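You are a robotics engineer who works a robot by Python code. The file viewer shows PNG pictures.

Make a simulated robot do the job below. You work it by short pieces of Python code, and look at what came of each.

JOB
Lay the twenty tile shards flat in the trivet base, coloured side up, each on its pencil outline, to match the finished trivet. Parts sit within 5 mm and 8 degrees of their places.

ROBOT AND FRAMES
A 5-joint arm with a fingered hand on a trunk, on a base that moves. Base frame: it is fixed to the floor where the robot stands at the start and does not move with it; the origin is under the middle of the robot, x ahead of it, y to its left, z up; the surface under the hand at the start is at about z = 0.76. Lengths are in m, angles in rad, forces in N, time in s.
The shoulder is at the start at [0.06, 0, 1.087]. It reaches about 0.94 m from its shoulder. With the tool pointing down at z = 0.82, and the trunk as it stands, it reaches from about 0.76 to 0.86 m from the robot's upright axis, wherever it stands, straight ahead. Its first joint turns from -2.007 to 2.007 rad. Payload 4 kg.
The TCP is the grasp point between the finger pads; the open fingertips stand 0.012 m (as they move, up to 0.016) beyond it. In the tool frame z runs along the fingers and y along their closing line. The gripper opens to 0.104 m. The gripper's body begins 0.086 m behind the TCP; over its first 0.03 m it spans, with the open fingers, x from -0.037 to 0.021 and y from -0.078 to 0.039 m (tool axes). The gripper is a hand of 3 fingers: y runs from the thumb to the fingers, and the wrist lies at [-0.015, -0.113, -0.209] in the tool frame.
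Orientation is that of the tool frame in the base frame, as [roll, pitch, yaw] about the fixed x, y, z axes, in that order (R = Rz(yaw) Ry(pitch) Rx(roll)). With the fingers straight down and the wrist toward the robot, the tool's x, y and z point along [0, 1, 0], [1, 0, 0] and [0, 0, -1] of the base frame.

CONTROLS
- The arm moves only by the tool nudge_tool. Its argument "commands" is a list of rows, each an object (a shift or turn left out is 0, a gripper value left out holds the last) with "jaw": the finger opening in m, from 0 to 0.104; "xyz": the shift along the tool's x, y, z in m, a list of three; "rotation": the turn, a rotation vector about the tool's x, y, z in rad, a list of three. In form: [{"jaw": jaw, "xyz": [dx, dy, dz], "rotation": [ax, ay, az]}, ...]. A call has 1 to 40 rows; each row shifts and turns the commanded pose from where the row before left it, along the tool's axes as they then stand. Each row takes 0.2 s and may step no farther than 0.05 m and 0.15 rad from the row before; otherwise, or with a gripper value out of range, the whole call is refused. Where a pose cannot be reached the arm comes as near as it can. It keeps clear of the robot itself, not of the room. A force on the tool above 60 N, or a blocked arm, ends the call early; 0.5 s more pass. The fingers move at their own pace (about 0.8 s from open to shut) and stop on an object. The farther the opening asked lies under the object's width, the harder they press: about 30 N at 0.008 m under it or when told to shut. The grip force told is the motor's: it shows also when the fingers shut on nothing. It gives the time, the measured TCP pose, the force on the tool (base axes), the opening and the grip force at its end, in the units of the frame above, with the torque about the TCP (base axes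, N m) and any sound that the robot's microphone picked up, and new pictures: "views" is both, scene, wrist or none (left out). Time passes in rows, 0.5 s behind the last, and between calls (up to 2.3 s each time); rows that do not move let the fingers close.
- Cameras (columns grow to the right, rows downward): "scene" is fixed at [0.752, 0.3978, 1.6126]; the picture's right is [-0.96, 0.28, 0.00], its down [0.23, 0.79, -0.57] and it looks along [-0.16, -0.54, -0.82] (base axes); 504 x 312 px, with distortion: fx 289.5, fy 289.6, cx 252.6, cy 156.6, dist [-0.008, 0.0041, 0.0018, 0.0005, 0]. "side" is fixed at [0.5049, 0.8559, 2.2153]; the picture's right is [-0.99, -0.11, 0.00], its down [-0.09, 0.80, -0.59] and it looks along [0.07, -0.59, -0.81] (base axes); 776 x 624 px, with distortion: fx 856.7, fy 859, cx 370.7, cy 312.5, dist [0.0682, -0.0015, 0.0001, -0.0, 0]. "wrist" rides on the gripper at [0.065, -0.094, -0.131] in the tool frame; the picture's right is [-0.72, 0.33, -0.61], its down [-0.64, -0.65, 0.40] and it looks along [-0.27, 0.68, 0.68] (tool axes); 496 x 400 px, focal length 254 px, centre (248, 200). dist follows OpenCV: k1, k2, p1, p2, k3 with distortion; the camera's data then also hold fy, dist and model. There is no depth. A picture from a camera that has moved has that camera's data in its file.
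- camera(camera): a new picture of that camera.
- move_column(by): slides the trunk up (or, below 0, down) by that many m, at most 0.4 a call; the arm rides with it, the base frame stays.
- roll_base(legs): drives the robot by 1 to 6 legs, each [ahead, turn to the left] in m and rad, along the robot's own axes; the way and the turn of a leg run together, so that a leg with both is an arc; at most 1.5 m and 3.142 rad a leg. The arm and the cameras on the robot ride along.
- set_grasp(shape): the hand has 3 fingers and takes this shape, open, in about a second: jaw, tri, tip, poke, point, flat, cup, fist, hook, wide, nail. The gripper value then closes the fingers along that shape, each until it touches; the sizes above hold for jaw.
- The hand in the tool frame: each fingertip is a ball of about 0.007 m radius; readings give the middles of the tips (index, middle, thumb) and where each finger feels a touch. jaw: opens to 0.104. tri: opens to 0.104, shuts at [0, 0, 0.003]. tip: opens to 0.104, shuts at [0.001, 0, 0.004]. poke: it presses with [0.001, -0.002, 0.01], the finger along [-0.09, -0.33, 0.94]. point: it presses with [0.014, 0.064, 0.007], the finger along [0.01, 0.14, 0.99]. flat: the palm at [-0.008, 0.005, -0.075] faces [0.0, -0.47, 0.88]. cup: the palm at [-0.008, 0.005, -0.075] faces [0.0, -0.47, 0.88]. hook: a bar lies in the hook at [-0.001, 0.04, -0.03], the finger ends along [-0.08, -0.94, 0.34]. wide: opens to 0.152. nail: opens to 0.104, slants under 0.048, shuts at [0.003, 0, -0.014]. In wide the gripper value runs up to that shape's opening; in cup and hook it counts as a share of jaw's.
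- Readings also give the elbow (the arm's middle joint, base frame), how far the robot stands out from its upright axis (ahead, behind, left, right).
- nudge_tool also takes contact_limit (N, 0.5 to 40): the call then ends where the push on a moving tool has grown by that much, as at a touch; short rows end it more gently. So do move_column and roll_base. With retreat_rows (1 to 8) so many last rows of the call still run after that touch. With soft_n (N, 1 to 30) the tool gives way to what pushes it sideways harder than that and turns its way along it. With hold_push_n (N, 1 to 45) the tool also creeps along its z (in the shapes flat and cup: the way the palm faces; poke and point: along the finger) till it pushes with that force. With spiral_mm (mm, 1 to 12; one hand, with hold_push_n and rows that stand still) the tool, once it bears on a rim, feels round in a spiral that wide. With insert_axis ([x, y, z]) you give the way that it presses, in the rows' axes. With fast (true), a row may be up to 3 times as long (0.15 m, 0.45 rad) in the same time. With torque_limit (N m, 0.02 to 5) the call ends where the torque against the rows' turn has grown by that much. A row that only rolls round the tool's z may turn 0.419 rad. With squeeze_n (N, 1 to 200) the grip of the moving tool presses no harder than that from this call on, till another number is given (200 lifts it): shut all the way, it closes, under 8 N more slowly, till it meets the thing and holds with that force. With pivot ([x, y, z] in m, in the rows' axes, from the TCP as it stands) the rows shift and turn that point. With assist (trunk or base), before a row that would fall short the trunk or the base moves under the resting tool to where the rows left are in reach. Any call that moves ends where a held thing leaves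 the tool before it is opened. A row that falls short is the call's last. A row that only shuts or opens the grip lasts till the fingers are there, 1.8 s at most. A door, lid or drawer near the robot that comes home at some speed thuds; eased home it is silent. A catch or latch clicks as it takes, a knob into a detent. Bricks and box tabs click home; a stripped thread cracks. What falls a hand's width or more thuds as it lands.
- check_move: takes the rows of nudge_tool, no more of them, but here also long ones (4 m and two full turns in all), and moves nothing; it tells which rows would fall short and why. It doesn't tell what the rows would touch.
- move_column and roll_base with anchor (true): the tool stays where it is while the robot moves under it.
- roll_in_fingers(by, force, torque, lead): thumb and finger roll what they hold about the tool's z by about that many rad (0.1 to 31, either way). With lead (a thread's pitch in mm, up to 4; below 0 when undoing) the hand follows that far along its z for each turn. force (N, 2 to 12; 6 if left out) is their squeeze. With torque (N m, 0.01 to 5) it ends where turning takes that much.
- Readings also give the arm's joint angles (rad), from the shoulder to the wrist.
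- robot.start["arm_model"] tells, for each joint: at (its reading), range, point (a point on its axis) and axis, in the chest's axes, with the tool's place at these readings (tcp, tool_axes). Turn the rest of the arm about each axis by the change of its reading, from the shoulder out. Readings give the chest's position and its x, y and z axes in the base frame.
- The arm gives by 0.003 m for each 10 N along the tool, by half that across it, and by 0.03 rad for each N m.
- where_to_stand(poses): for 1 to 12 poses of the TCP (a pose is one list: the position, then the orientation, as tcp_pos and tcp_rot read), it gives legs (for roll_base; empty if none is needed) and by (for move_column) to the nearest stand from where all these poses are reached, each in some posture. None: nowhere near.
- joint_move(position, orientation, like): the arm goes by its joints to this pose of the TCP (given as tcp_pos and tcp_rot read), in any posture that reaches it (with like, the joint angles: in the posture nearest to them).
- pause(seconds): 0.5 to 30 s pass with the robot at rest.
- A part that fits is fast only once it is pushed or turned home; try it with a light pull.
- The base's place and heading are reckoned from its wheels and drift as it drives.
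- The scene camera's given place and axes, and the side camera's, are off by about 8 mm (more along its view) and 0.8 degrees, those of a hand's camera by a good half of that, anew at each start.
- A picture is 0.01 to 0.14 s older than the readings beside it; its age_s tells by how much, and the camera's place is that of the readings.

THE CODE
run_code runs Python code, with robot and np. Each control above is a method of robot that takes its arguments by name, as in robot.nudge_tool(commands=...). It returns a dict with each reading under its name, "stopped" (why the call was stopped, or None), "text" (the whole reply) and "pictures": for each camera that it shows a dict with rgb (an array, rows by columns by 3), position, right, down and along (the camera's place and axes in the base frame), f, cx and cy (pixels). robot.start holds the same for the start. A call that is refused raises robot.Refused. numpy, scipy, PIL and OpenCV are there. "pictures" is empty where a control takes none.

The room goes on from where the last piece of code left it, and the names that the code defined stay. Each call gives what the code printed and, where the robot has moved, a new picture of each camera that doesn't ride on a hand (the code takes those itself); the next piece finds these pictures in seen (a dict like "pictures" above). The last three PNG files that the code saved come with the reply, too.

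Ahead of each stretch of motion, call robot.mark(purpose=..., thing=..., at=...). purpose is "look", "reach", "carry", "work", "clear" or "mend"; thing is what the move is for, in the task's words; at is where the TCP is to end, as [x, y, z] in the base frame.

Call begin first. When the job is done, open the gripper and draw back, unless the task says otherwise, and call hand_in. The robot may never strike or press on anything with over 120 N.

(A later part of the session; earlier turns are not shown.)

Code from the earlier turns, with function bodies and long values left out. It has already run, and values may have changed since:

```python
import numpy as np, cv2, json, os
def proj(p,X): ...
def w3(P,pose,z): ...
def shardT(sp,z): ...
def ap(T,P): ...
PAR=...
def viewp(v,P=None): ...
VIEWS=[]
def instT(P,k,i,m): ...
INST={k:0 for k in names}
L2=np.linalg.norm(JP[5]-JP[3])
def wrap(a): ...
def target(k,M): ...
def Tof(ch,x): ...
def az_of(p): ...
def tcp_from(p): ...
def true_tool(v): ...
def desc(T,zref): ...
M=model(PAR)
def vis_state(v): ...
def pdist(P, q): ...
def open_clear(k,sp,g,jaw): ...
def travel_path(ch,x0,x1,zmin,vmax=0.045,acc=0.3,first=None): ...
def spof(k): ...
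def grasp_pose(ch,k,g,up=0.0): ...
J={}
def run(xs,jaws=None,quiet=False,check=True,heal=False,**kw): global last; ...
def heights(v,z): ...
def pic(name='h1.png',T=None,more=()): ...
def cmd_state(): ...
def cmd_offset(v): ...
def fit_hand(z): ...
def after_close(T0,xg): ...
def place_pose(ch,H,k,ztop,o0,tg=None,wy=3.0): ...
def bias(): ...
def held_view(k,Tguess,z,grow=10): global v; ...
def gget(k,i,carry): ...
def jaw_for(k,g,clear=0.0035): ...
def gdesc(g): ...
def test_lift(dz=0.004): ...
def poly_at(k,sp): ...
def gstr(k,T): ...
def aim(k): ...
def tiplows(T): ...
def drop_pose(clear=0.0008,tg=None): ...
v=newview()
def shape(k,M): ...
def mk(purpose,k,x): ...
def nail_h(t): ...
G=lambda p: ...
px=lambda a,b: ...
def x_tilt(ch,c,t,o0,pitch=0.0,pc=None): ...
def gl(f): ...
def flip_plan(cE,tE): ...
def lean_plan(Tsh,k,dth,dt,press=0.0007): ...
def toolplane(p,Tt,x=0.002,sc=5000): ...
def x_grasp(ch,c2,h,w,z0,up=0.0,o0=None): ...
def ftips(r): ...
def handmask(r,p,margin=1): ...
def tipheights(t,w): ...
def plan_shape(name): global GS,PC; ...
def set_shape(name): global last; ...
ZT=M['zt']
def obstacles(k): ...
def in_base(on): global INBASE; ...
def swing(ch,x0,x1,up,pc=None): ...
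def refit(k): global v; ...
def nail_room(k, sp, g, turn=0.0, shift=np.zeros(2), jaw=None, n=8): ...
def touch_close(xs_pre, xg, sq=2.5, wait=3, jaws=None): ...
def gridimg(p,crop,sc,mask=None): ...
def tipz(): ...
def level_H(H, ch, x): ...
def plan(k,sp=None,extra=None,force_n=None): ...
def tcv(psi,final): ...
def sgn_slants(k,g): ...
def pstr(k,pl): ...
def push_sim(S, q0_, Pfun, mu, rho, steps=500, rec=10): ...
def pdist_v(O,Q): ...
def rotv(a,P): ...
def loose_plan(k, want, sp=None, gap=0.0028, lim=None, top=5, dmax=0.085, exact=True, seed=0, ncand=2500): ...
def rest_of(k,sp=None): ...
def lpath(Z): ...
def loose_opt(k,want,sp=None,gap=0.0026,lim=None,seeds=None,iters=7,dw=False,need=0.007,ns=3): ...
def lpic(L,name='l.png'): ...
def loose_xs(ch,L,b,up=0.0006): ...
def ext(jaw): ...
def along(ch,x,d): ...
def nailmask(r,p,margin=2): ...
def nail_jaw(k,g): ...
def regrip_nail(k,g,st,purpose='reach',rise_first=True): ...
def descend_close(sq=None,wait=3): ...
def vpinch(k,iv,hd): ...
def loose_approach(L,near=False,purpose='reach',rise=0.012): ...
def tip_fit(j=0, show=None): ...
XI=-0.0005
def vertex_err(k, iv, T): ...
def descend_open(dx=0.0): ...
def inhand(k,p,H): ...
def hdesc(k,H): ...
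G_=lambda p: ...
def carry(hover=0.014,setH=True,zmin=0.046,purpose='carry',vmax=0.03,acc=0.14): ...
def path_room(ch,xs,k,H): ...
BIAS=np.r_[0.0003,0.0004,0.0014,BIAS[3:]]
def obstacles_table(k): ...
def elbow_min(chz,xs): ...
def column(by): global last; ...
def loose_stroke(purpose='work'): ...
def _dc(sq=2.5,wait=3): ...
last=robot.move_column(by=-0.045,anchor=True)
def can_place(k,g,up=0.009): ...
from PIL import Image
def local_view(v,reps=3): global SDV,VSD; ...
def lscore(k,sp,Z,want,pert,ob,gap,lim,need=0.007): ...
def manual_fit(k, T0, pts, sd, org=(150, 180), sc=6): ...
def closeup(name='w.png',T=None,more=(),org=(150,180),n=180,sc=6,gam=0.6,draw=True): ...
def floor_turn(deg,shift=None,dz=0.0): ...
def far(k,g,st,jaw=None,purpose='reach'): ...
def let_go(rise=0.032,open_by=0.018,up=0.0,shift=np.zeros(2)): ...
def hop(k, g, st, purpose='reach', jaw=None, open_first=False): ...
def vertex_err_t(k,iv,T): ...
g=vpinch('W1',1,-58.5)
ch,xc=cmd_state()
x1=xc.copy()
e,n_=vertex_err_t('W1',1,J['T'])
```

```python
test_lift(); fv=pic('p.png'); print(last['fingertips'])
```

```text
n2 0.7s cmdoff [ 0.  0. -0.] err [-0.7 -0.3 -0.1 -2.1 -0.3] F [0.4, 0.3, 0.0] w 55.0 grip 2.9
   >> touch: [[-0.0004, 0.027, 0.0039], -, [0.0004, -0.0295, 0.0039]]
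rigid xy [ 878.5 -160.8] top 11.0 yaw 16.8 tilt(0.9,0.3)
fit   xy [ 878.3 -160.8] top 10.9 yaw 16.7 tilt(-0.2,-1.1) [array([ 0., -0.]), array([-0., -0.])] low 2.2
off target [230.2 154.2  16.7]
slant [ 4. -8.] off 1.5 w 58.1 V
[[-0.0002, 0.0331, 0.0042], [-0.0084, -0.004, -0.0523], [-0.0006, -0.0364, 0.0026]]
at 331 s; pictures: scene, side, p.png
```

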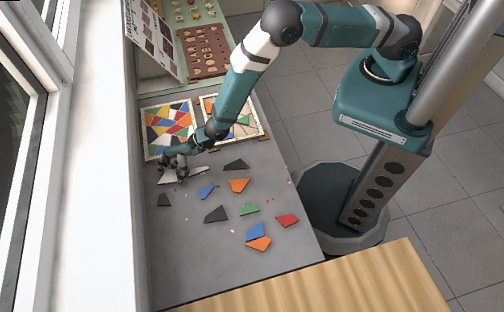

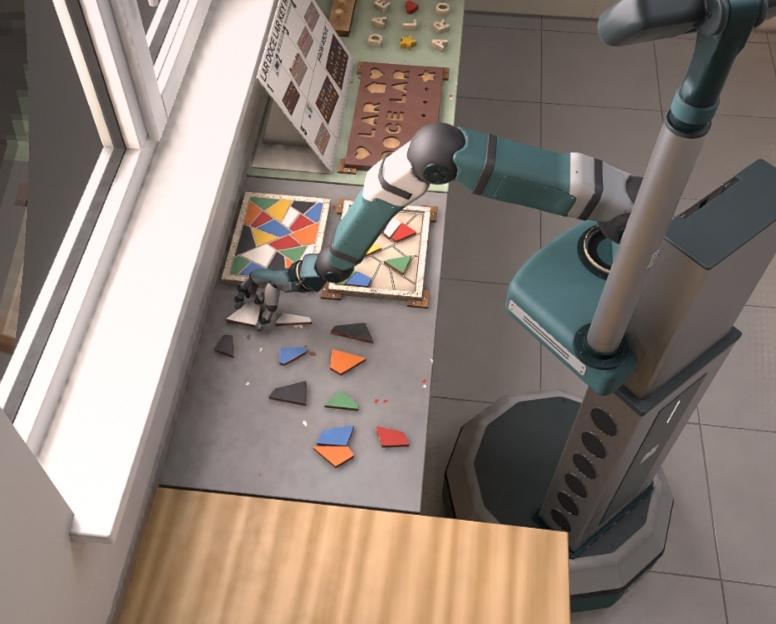

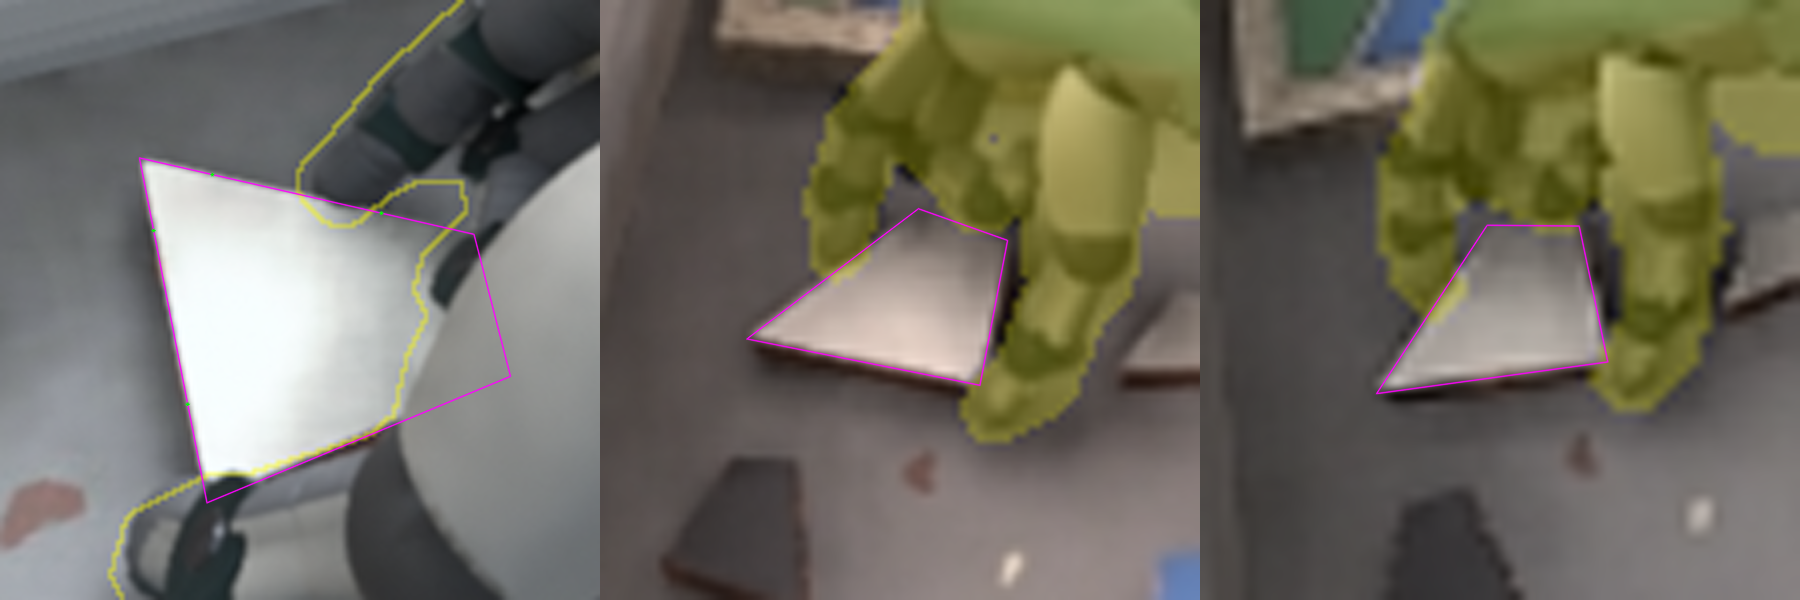

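```python
k='W1'; ch,x0=cmd_state(); xh,Ts=place_pose(ch,J['H'],k,M['zf']+M['th']+0.014,x0[3:],aim(k)); xs=travel_path(ch,x0,xh+BIAS,ZT+0.046,vmax=0.027,acc=0.14)
MID=np.array([[-0.011,0.01,-0.033],[-0.011,0.03,-0.04],[0,0.045,-0.015]])
for x in xs[::2]:
    P=ap(Tof(ch,x),MID); print((np.r_[x[:2],x[2]-ZT]*1e3).round(0),'mid y',(P[:,1]*1e3).round(0),'low',((P[:,2]-0.009-ZT)*1e3).round(0))
ok=all(((P[:,1]>-0.232)|(P[:,2]-0.009-ZT>0.022)).all() for P in [ap(Tof(ch,x),MID) for x in xs]); print(ok)
if ok: carry(hover=0.014,setH=False,vmax=0.027); fv=pic('p.png',more=[('W1',shardT(target('W1',M),M['zf']+M['th']+0.014))]); xp=drop_pose()
```

```text
[ 873. -158.   15.] mid y [-187. -203. -195.] low [24. 29. 17.]
[ 871. -159.   31.] mid y [-188. -205. -196.] low [40. 46. 34.]
[ 846. -176.   43.] mid y [-204. -221. -213.] low [53. 58. 46.]
[ 806. -202.   47.] mid y [-230. -247. -241.] low [56. 62. 49.]
[ 764. -230.   48.] mid y [-257. -275. -270.] low [58. 63. 51.]
[ 721. -259.   48.] mid y [-285. -303. -299.] low [58. 64. 51.]
[ 682. -285.   47.] mid y [-310. -328. -327.] low [57. 63. 50.]
[ 654. -303.   45.] mid y [-327. -346. -346.] low [55. 61. 48.]
[ 645. -309.   36.] mid y [-333. -352. -352.] low [46. 52. 39.]
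True
plan xy [ 647.7 -315.1] top 22.0 yaw -0.3 tilt(0.7,0.5)
least room under the shard on the way 8.0
  n16 3.6s cmdoff [-0. -0.  0.] err [ 0.4 -0.9  0.3 -0.3 -3.3] F [-0.3, 0.7, -0.2] w 55.0 grip 2.5
   >> touch: [[-0.0018, 0.0283, 0.005], -, [0.0001, -0.0299, 0.0038]]
n43 mad 0.23 corr [ 0.  -0.2  0.9 -0.5  1.1 -2.7] sd 0.14 cmd-seen [-1.4 -1.5  1.1 -0.8  3.4]
rigid xy [ 649.3 -313.3] top 22.4 yaw -0.1 tilt(0.8,0.7)
fit   xy [ 649.3 -313.1] top 22.3 yaw 0.1 tilt(0.6,0.5) [array([ 0., -0.]), array([-0., -0.])] low 13.8
off target [ 1.2  1.8 -0. ]
gaps {'B1': np.float64(0.4), 'G3': np.float64(7.1), 'G1': np.float64(0.9), 'Y1': np.float64(3.3)}
aim [-0.5 -0.1 -0.4] plan xy [ 647.7 -315.1] top 17.0 yaw -0.3 tilt(-0.0,-0.0) under tips [['Y1'], ['B1']] tip lows [9.  8.8]
at 334 s; pictures: scene, side, p.png
```

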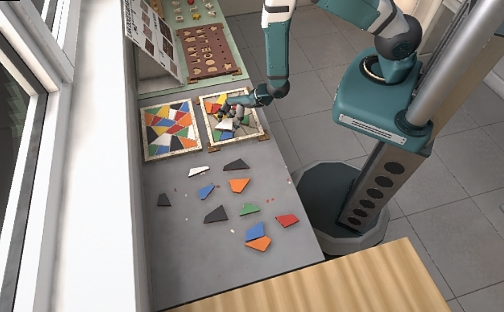

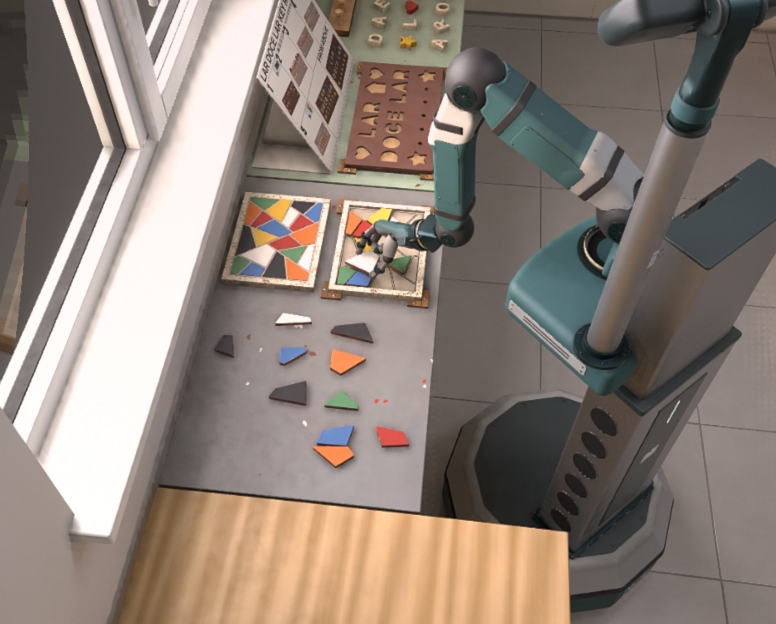

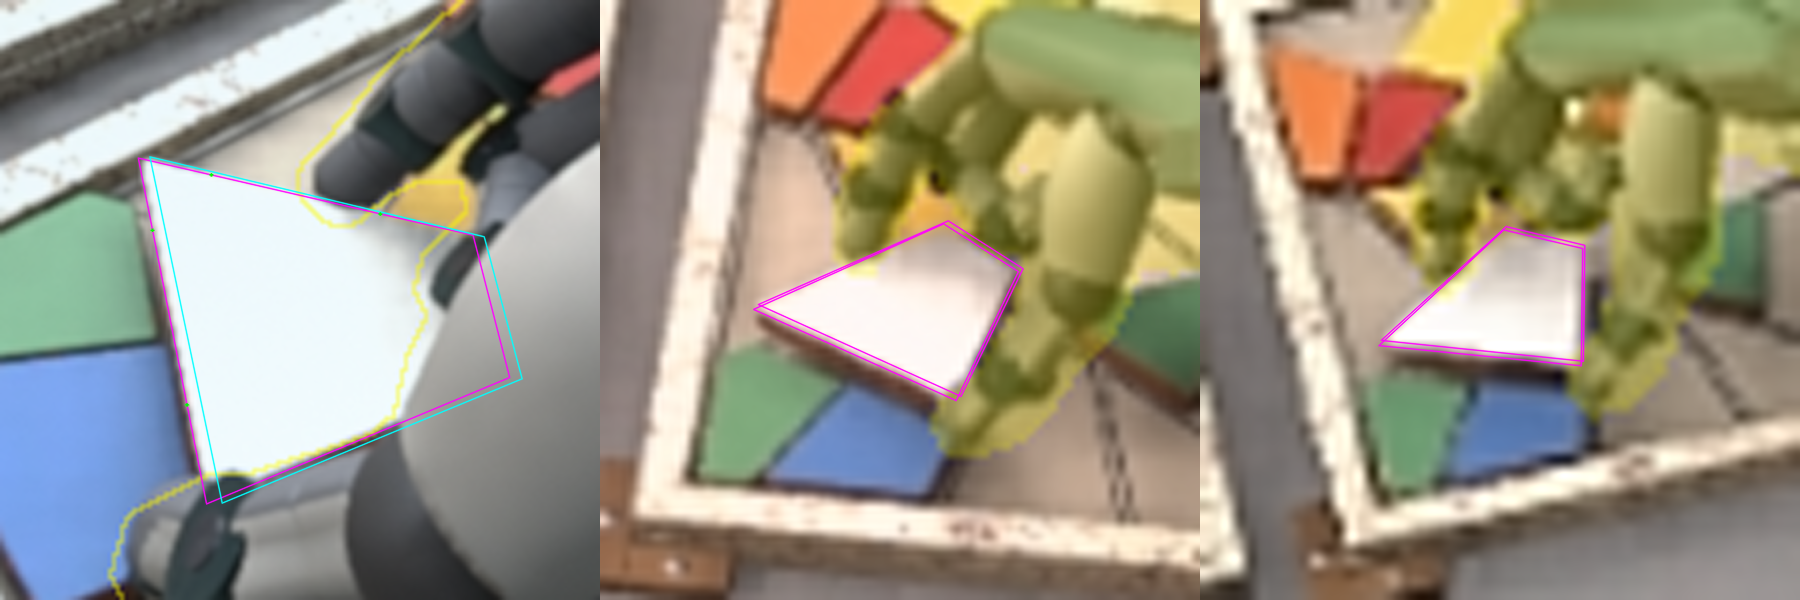

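```python
def tip_spheres(tips,op=0.0):
    i_,t_=np.array(tips[0])+[XI,op,0],np.array(tips[2])+[0,-op,0]; out=[]
    for s in np.linspace(0,0.024,7): out.append((i_+s*np.array([0,0.42,-0.9]),0.0066+0.04*s,0))
    out.append((t_+[0,-0.0032,0.0028],0.0072,1))
    for s in np.linspace(0,0.024,7): out.append((t_+[0,-0.0012,0]+s*np.array([0,0.0,-1.0]),0.0075+0.05*s,1))
    return out
def base_obst(k):
    ob=[(j,poly_at(j,spof(j)),M['th']) for j,i in INST.items() if i>=100 and j!=k]; a,b=PAR['hw']+0.0014
    for q in ([[a+.012,.14],[a,.14],[a,-.14],[a+.012,-.14]],[[-a,.14],[-a-.012,.14],[-a-.012,-.14],[-a,-.14]],[[.11,b+.012],[-.11,b+.012],[-.11,b],[.11,b]],[[.11,-b],[-.11,-b],[-.11,-b-.012],[.11,-b-.012]]): ob.append(('rim',w3(np.array(q),M['base'],0)[:,:2],0.0075))
    return ob
def lift_needed(k,Tt,tips,open_by,margin=0.001):
    need={}
    for op in np.linspace(0,open_by/2,4):
        for c,r_,f in tip_spheres(tips,op):
            P=ap(Tt,[c])[0]; need[(f,'floor')]=max(need.get((f,'floor'),-9),M['zf']+r_-P[2])
            for j,O,hh in base_obst(k):
                d=max(0,pdist(O,P[:2])-margin)
                if d<r_: need[(f,j)]=max(need.get((f,j),-9),M['zf']+hh+np.sqrt(r_*r_-d*d)-P[2])
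    return need
def fine_pose(open_by=0.014,clear=0.0008,tg=None):
    k=J['k']; ch,xc=cmd_state(); xv=vis_state(v)[1]; H=level_H(np.linalg.inv(Tof(ch,xv))@J['T'],ch,xv); tg=aim(k) if tg is None else tg
    xp,Ts=place_pose(ch,H,k,M['zf']+M['th']+0.006,xv[3:],tg); nd=lift_needed(k,Tof(ch,xp),ftips(last),open_by); dz=max(nd.values())+clear; xp[2]+=dz; Ts[2,3]+=dz
    print({kk:round((x+0.006)*1e3,1) for kk,x in nd.items()},'plan',desc(Ts,M['zf'])); return xp
print(pdist(poly_at('B1',spof('B1')),spof('B1')[:2])); xp=fine_pose()
```

```text
-0.013813485437209198
{(0, 'floor'): np.float64(-0.4), (0, 'Y1'): np.float64(6.8), (1, 'floor'): np.float64(1.5), (1, 'B1'): np.float64(6.9)} plan xy [ 647.7 -315.1] top 15.7 yaw -0.3 tilt(-0.0,-0.0)
at 334 s; pictures: none, as the robot has not moved
```

```python
def lower(clear=0.0008,tg=None,xp=None):
    k=J['k']; ch,xc=cmd_state(); xp=(drop_pose(clear,tg) if xp is None else xp)+bias(); print('move',((xp-xc)*1e3).round(1))
    xs=[xc,np.r_[xp[:2],(xc[2]+2*xp[2])/3,xp[3:]],xp]; mk('carry',k,xp); run(np.array(xs),contact_limit=1.2)
    held_view(k,tcp_from(robot.camera(camera='wrist')['pictures']['wrist'])@J['H'],M['zf']); print(v['q'],'cmd-seen',(cmd_offset(v)*1e3).round(1)); fit_hand(M['zf'])
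    print('tip lows',((tiplows(true_tool(v))[1]-M['zf'])*1e3).round(1),'gaps',gstr(k,J['T']))
lower(xp=xp); fv=pic('p.png',more=[('W1',shardT(target('W1',M),J['T'][2,3]))])
print({kk:round(x*1e3,1) for kk,x in lift_needed('W1',true_tool(v),ftips(last),0.014).items()})
```

```text
move [-0.8 -1.3 -6.6  0.4  2. ]
  n2 0.7s cmdoff [ 0.  0. -0.] err [ 1.  -0.4 -0.5  0.8 -1.1] F [-0.2, 0.4, 0.3] w 55.0 grip 2.3
   >> touch: [[-0.0013, 0.0278, 0.0036], -, [0.0005, -0.0307, 0.0037]]
n44 mad 0.29 corr [ 0.5 -0.8  0.2 -1.5  0.6 -1.4] sd 0.14 cmd-seen [-0.6 -1.4  0.4 -2.5  1.1]
rigid xy [ 647.9 -314.5] top 16.3 yaw -0.3 tilt(0.6,0.3)
fit   xy [ 648.  -314.5] top 16.4 yaw -0.3 tilt(0.5,0.3) [array([-0.,  0.]), array([0., 0.])] low 7.9
off target [-0.2  0.4 -0.4]
tip lows [8.2 8.1] gaps {'B1': np.float64(2.3), 'G3': np.float64(6.0), 'G1': np.float64(3.0), 'Y1': np.float64(3.0)}
{(0, 'floor'): np.float64(-8.6), (0, 'Y1'): np.float64(-1.6), (1, 'floor'): np.float64(-6.8), (1, 'B1'): np.float64(-1.3)}
at 335 s; pictures: scene, side, p.png
```

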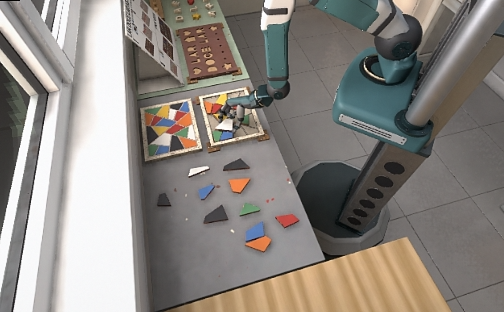

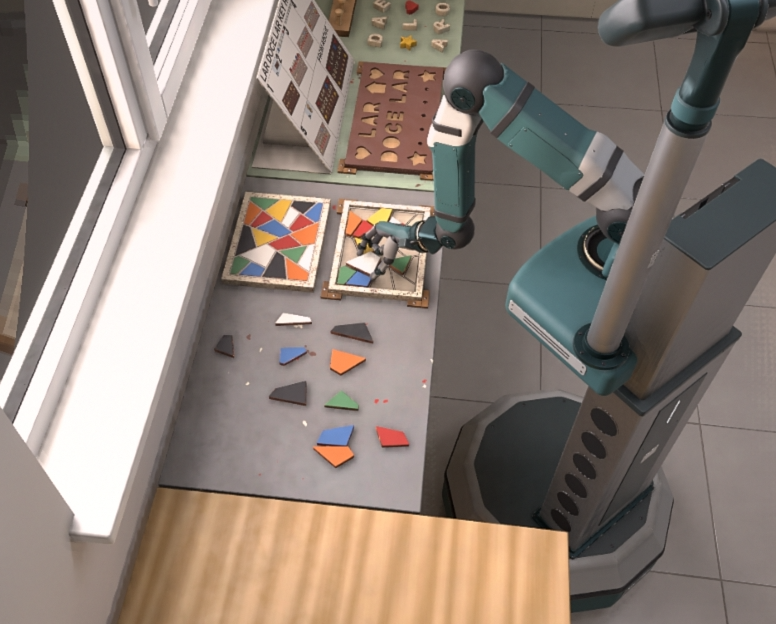

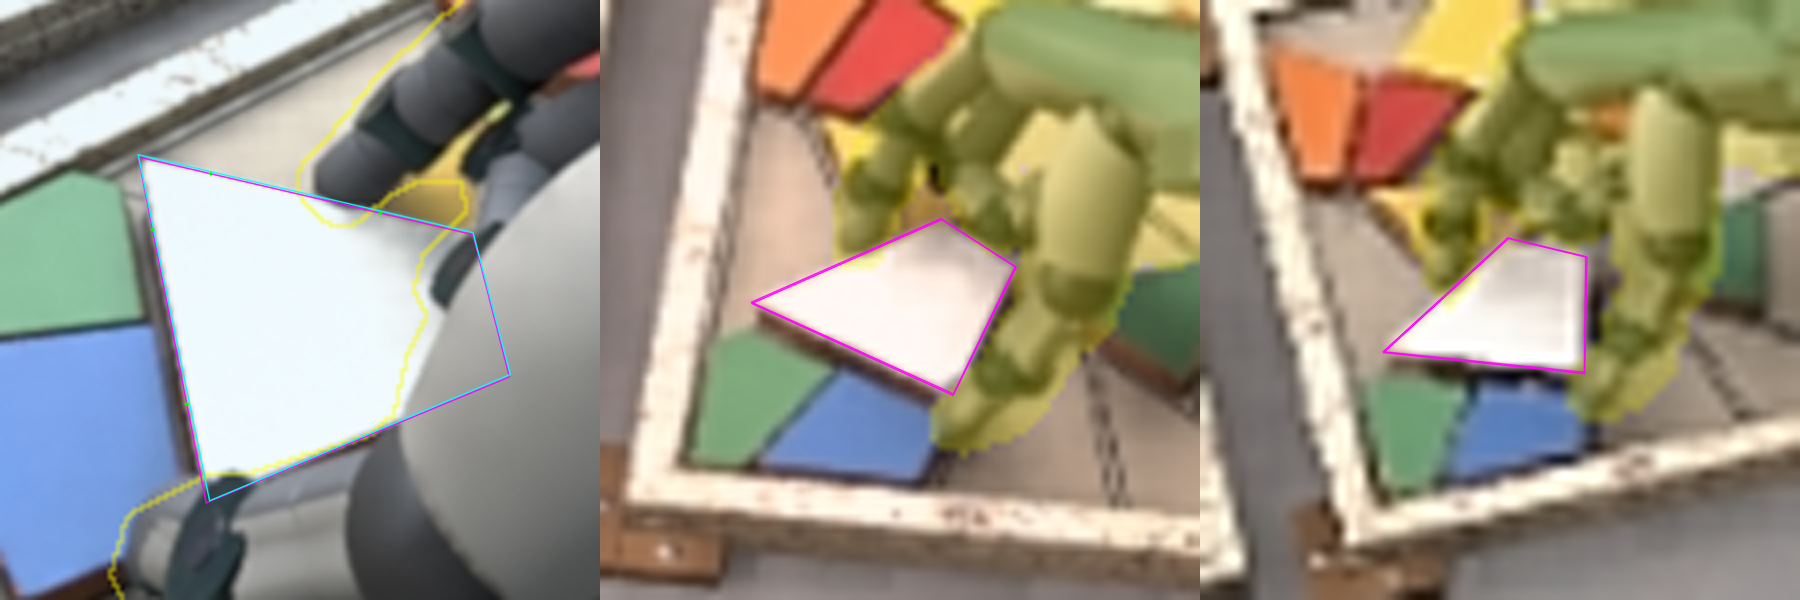

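```python
let_go(rise=0.034,open_by=0.016,up=-0.0007,shift=np.array([-0.0002,-0.0005]))
```

```text
n7 2.3s cmdoff [ 0.  0. -0.] err [-1.  -1.  -0.6  1.8 -2.6] F [-0.5, 0.2, -0.6] w 74.0 grip 0.1
n46 mad 0.15 corr [-0.2  0.8  1.  -1.3  1.9 -1.1] sd 0.17
PLACED W1 off [-0.5  0.6 -0.5] [array([-0.,  0.]), array([ 0., -0.])]
gaps {'B1': np.float64(2.2), 'G3': np.float64(5.6), 'G1': np.float64(3.0), 'Y1': np.float64(3.3)}
at 337 s; pictures: scene, side, p.png
```

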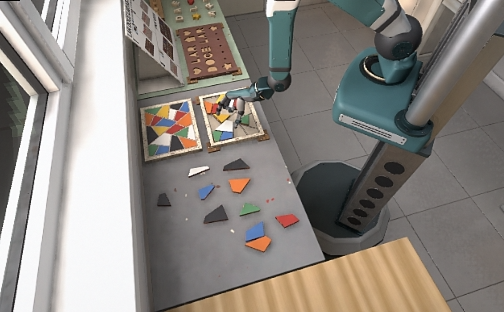

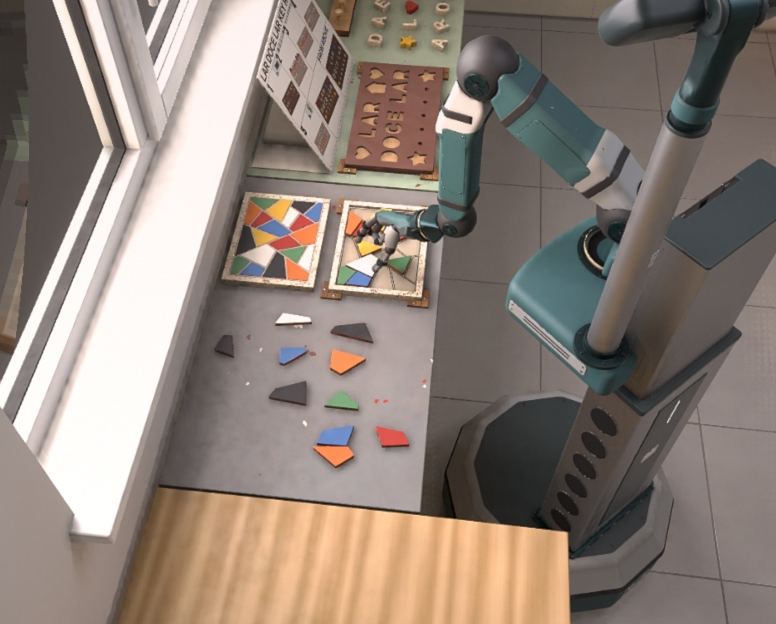

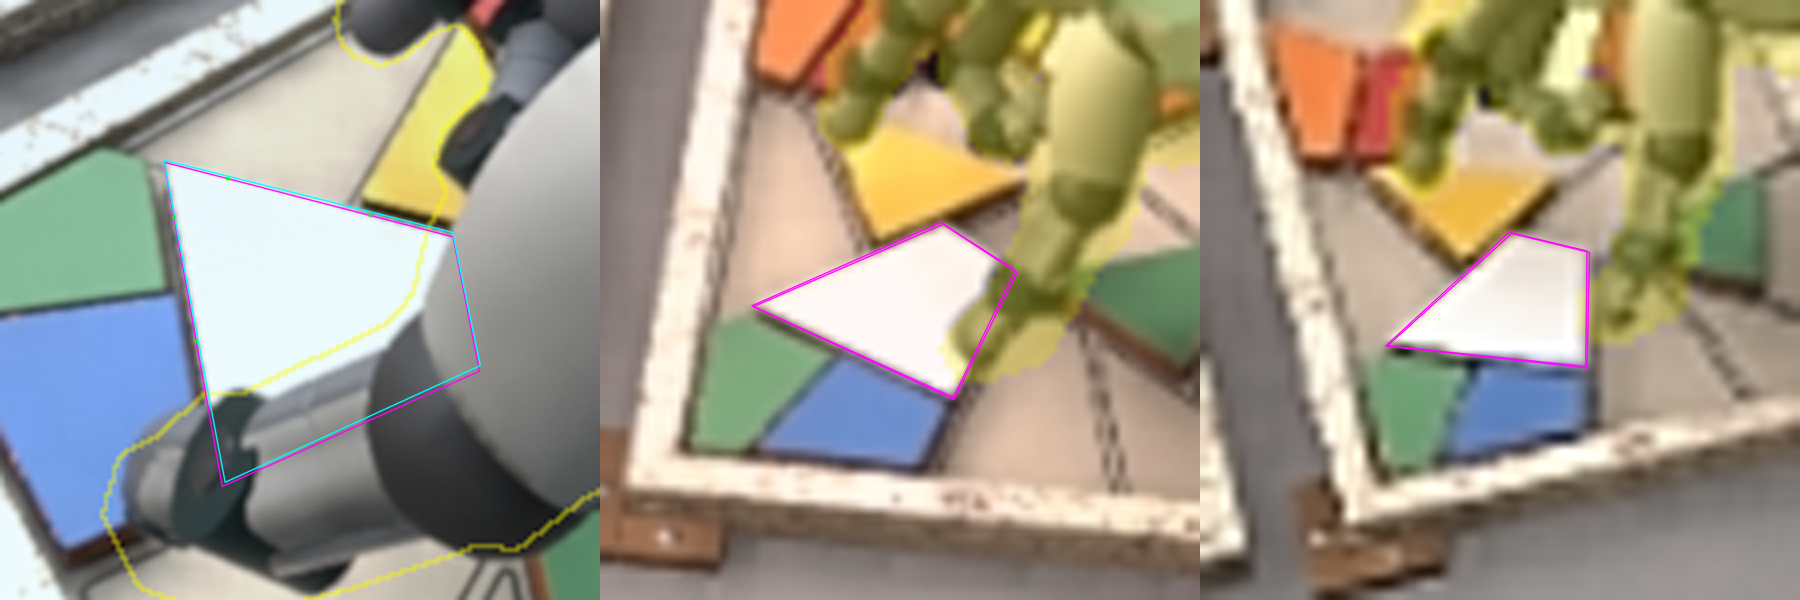

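```python
k='K2'; print(spof(k),rest_of(k))
LGOAL=lambda E:np.maximum(0,E[:,0]-0.876)*600
LL=loose_opt(k,80,ns=3,iters=7,need=0.008); LGOAL=None; lpic(LL)
```

```text
[ 0.90284652 -0.08346951 -1.29042539] 117.83053195905697
  sc 55.0 psi0 -48 hand turn 92 w 38 -> got 79 (65..93) shift [  3. -30.] room -0.9 corner 2.5
  sc 55.8 psi0 -49 hand turn 92 w 36 -> got 81 (70..93) shift [ -6. -23.] room -0.9 corner 0.0
  sc 56.3 psi0 -48 hand turn 92 w 33 -> got 80 (65..95) shift [  2. -34.] room -1.6 corner 4.9
BEST sc 39.3 psi -50>24 w 35+0 push [  2. -11.] -> got 79 sd 1.3 (75..81) shift [-31. -35.] room -1.0 corner 3.8 gap 2.9
at 337 s; pictures: l.png
```

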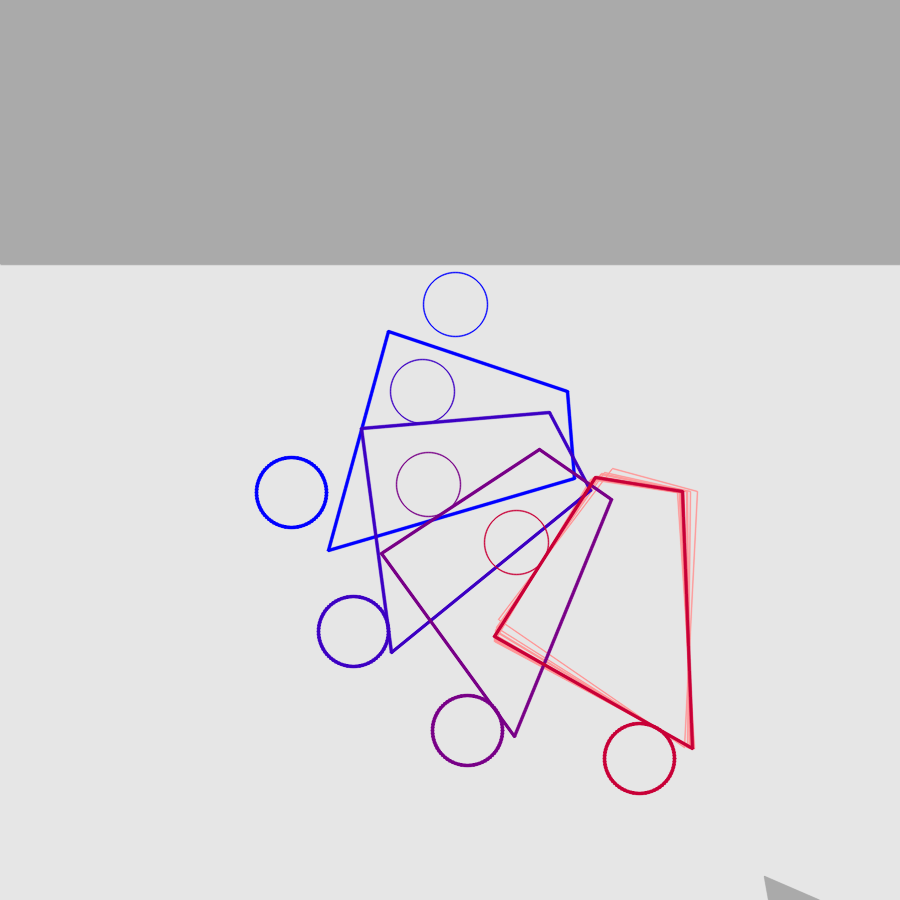

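```python
print(len(VIEWS))
cands=[u for u in VIEWS if u['p']['rgb'].shape[0]==400 and true_tool(u)[0,3]>0.88 and abs(true_tool(u)[1,3])<0.2]
print([(u['id'],true_tool(u)[:3,3].round(3)) for u in cands])
u=cands[-1]; p=viewp(u); im=np.clip((p['rgb']/255)**0.6*255,0,255).astype(np.uint8); im=np.array(Image.fromarray(im).resize((1488,1200),Image.BICUBIC))
for x,col in ((0.93,(0,255,0)),(0.94,(255,255,0)),(0.95,(255,0,0)),(0.96,(0,0,255))):
    P=np.c_[np.full(30,x),np.linspace(-0.1,0.15,30),np.full(30,ZT)]; U=(proj(p,P)+0.5)*3-0.5; cv2.polylines(im,[np.round(U).astype(np.int32)],False,col,1,cv2.LINE_AA)
Image.fromarray(im).save('w.png')
```

```text
121
[(86, array([0.903, 0.093, 0.774])), (87, array([0.896, 0.122, 0.787])), (97, array([ 0.887, -0.013,  0.785]))]
at 337 s; pictures: w.png
```

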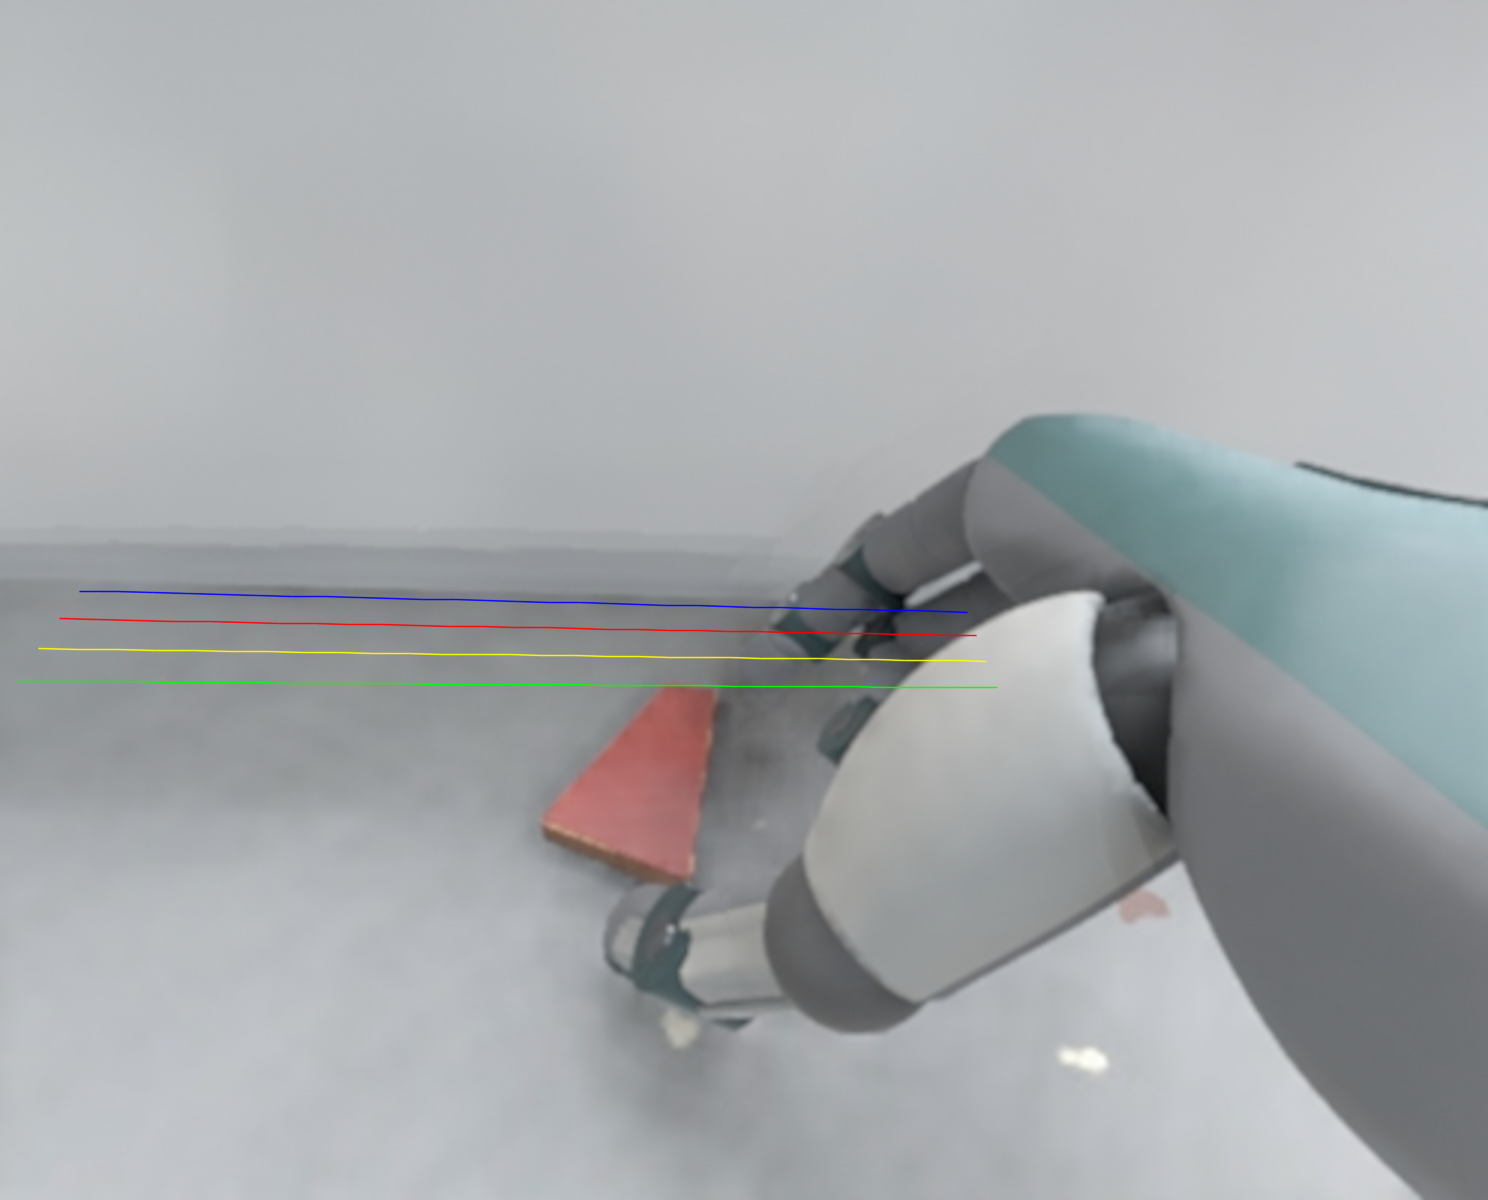

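```python
WALL=0.95
z=LL['z']; d=np.array([np.cos(z[2]),np.sin(z[2])])*z[3]/2
seeds=[dict(P0=np.array([z[:2]+d,z[:2]-d]),cen=z[4:6],tr=z[6])]
LGOAL=lambda E:np.maximum(0,E[:,0]-0.876)*600
L2=None if False else L2
LLb=loose_opt('K2',80,seeds=seeds*2,iters=8,need=0.008,lim=(-46,47)); LGOAL=None; lpic(LLb)
```

```text
BEST sc 8.9 psi -46>28 w 33+0 push [ 1. -4.] -> got 80 sd 1.3 (78..83) shift [-42. -32.] room 8.0 corner 4.7 gap 2.7
at 337 s; pictures: l.png
```

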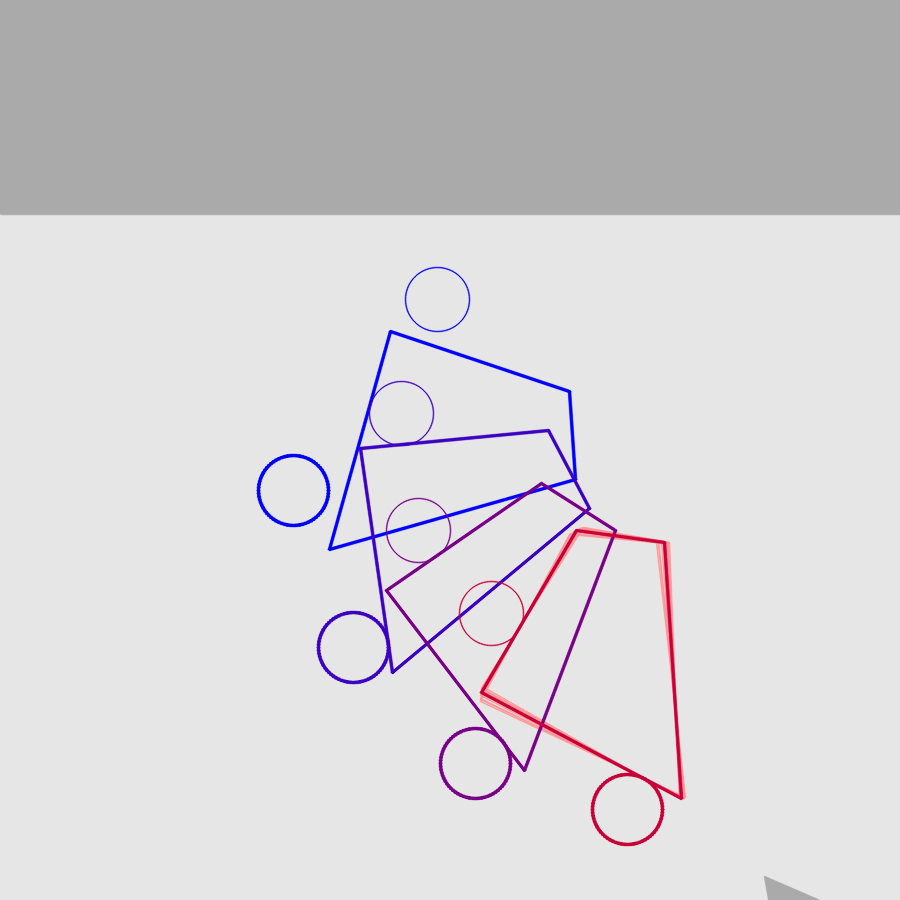

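```python
z=LLb['z']; d=np.array([np.cos(z[2]),np.sin(z[2])])*z[3]/2
seeds=[dict(P0=np.array([z[:2]+d,z[:2]-d]),cen=z[4:6]+[0.004,0.006],tr=z[6]+0.2)]
LGOAL=lambda E:np.maximum(0,np.abs(E[:,0]-0.873)-0.004)*700+np.maximum(0,-0.10-E[:,1])*500
LLc=loose_opt('K2',92,seeds=seeds*2,iters=9,need=0.008,lim=(-46,45)); LGOAL=None; lpic(LLc)
g=gget('K2',169,True); E=LLc['end']; print(E,rest_of('K2',E),nail_room('K2',E,g,np.radians(rest_of('K2',E)),jaw=0.0475))
```

```text
BEST sc 15.0 psi -44>42 w 35+0 push [12. -2.] -> got 92 sd 2.5 (84..97) shift [-32. -18.] room 7.6 corner 2.6 gap 2.7
[ 0.87050785 -0.10113261  0.30579376] 25.287151851235677 0.020205771966357512
at 337 s; pictures: l.png
```

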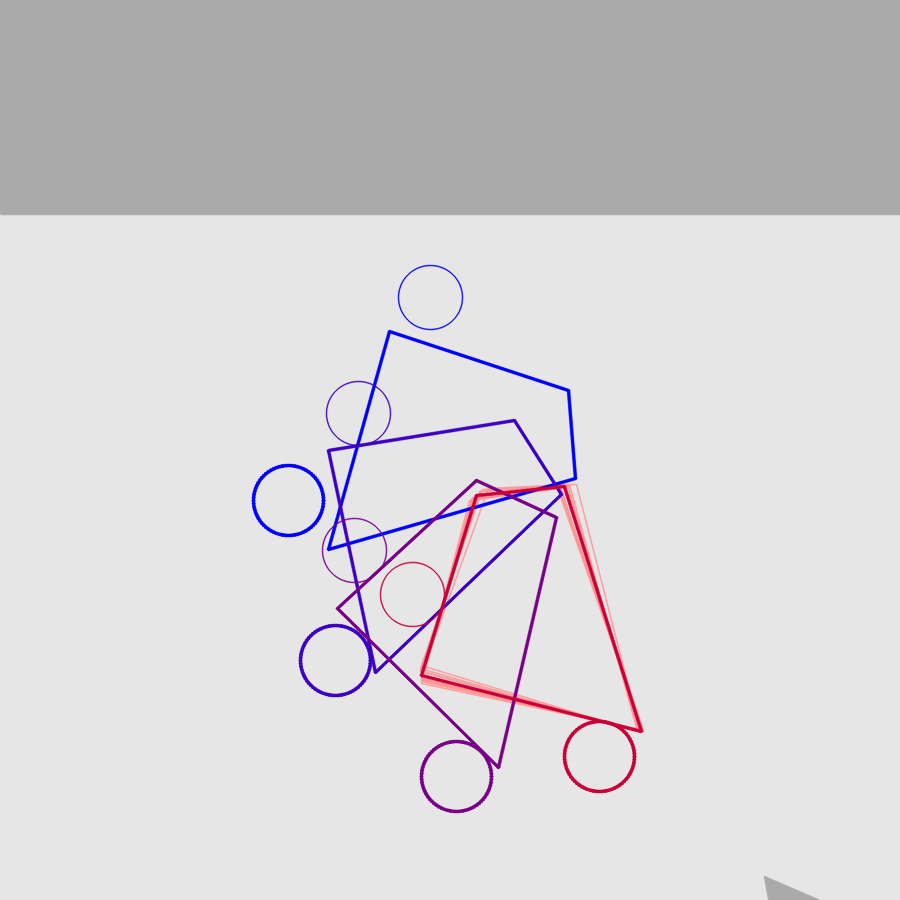

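```python
LL=LLc; loose_approach(LL); fv=pic('p.png')
```

```text
n11 2.8s cmdoff [ 0.  0. -0.] err [-1.4  1.2 -1.   2.2  1.7] F [0.7, 0.1, 0.6] w 31.1 grip 0.0
no landmarks cmd-seen [ 0.4 -2.1  0.7 -1.7 -0.7] shard moved [2.4 4.  2.7] [array([ 0.1, -0.1]), array([-0.1,  0.1])]
at 340 s; pictures: scene, side, p.png
```

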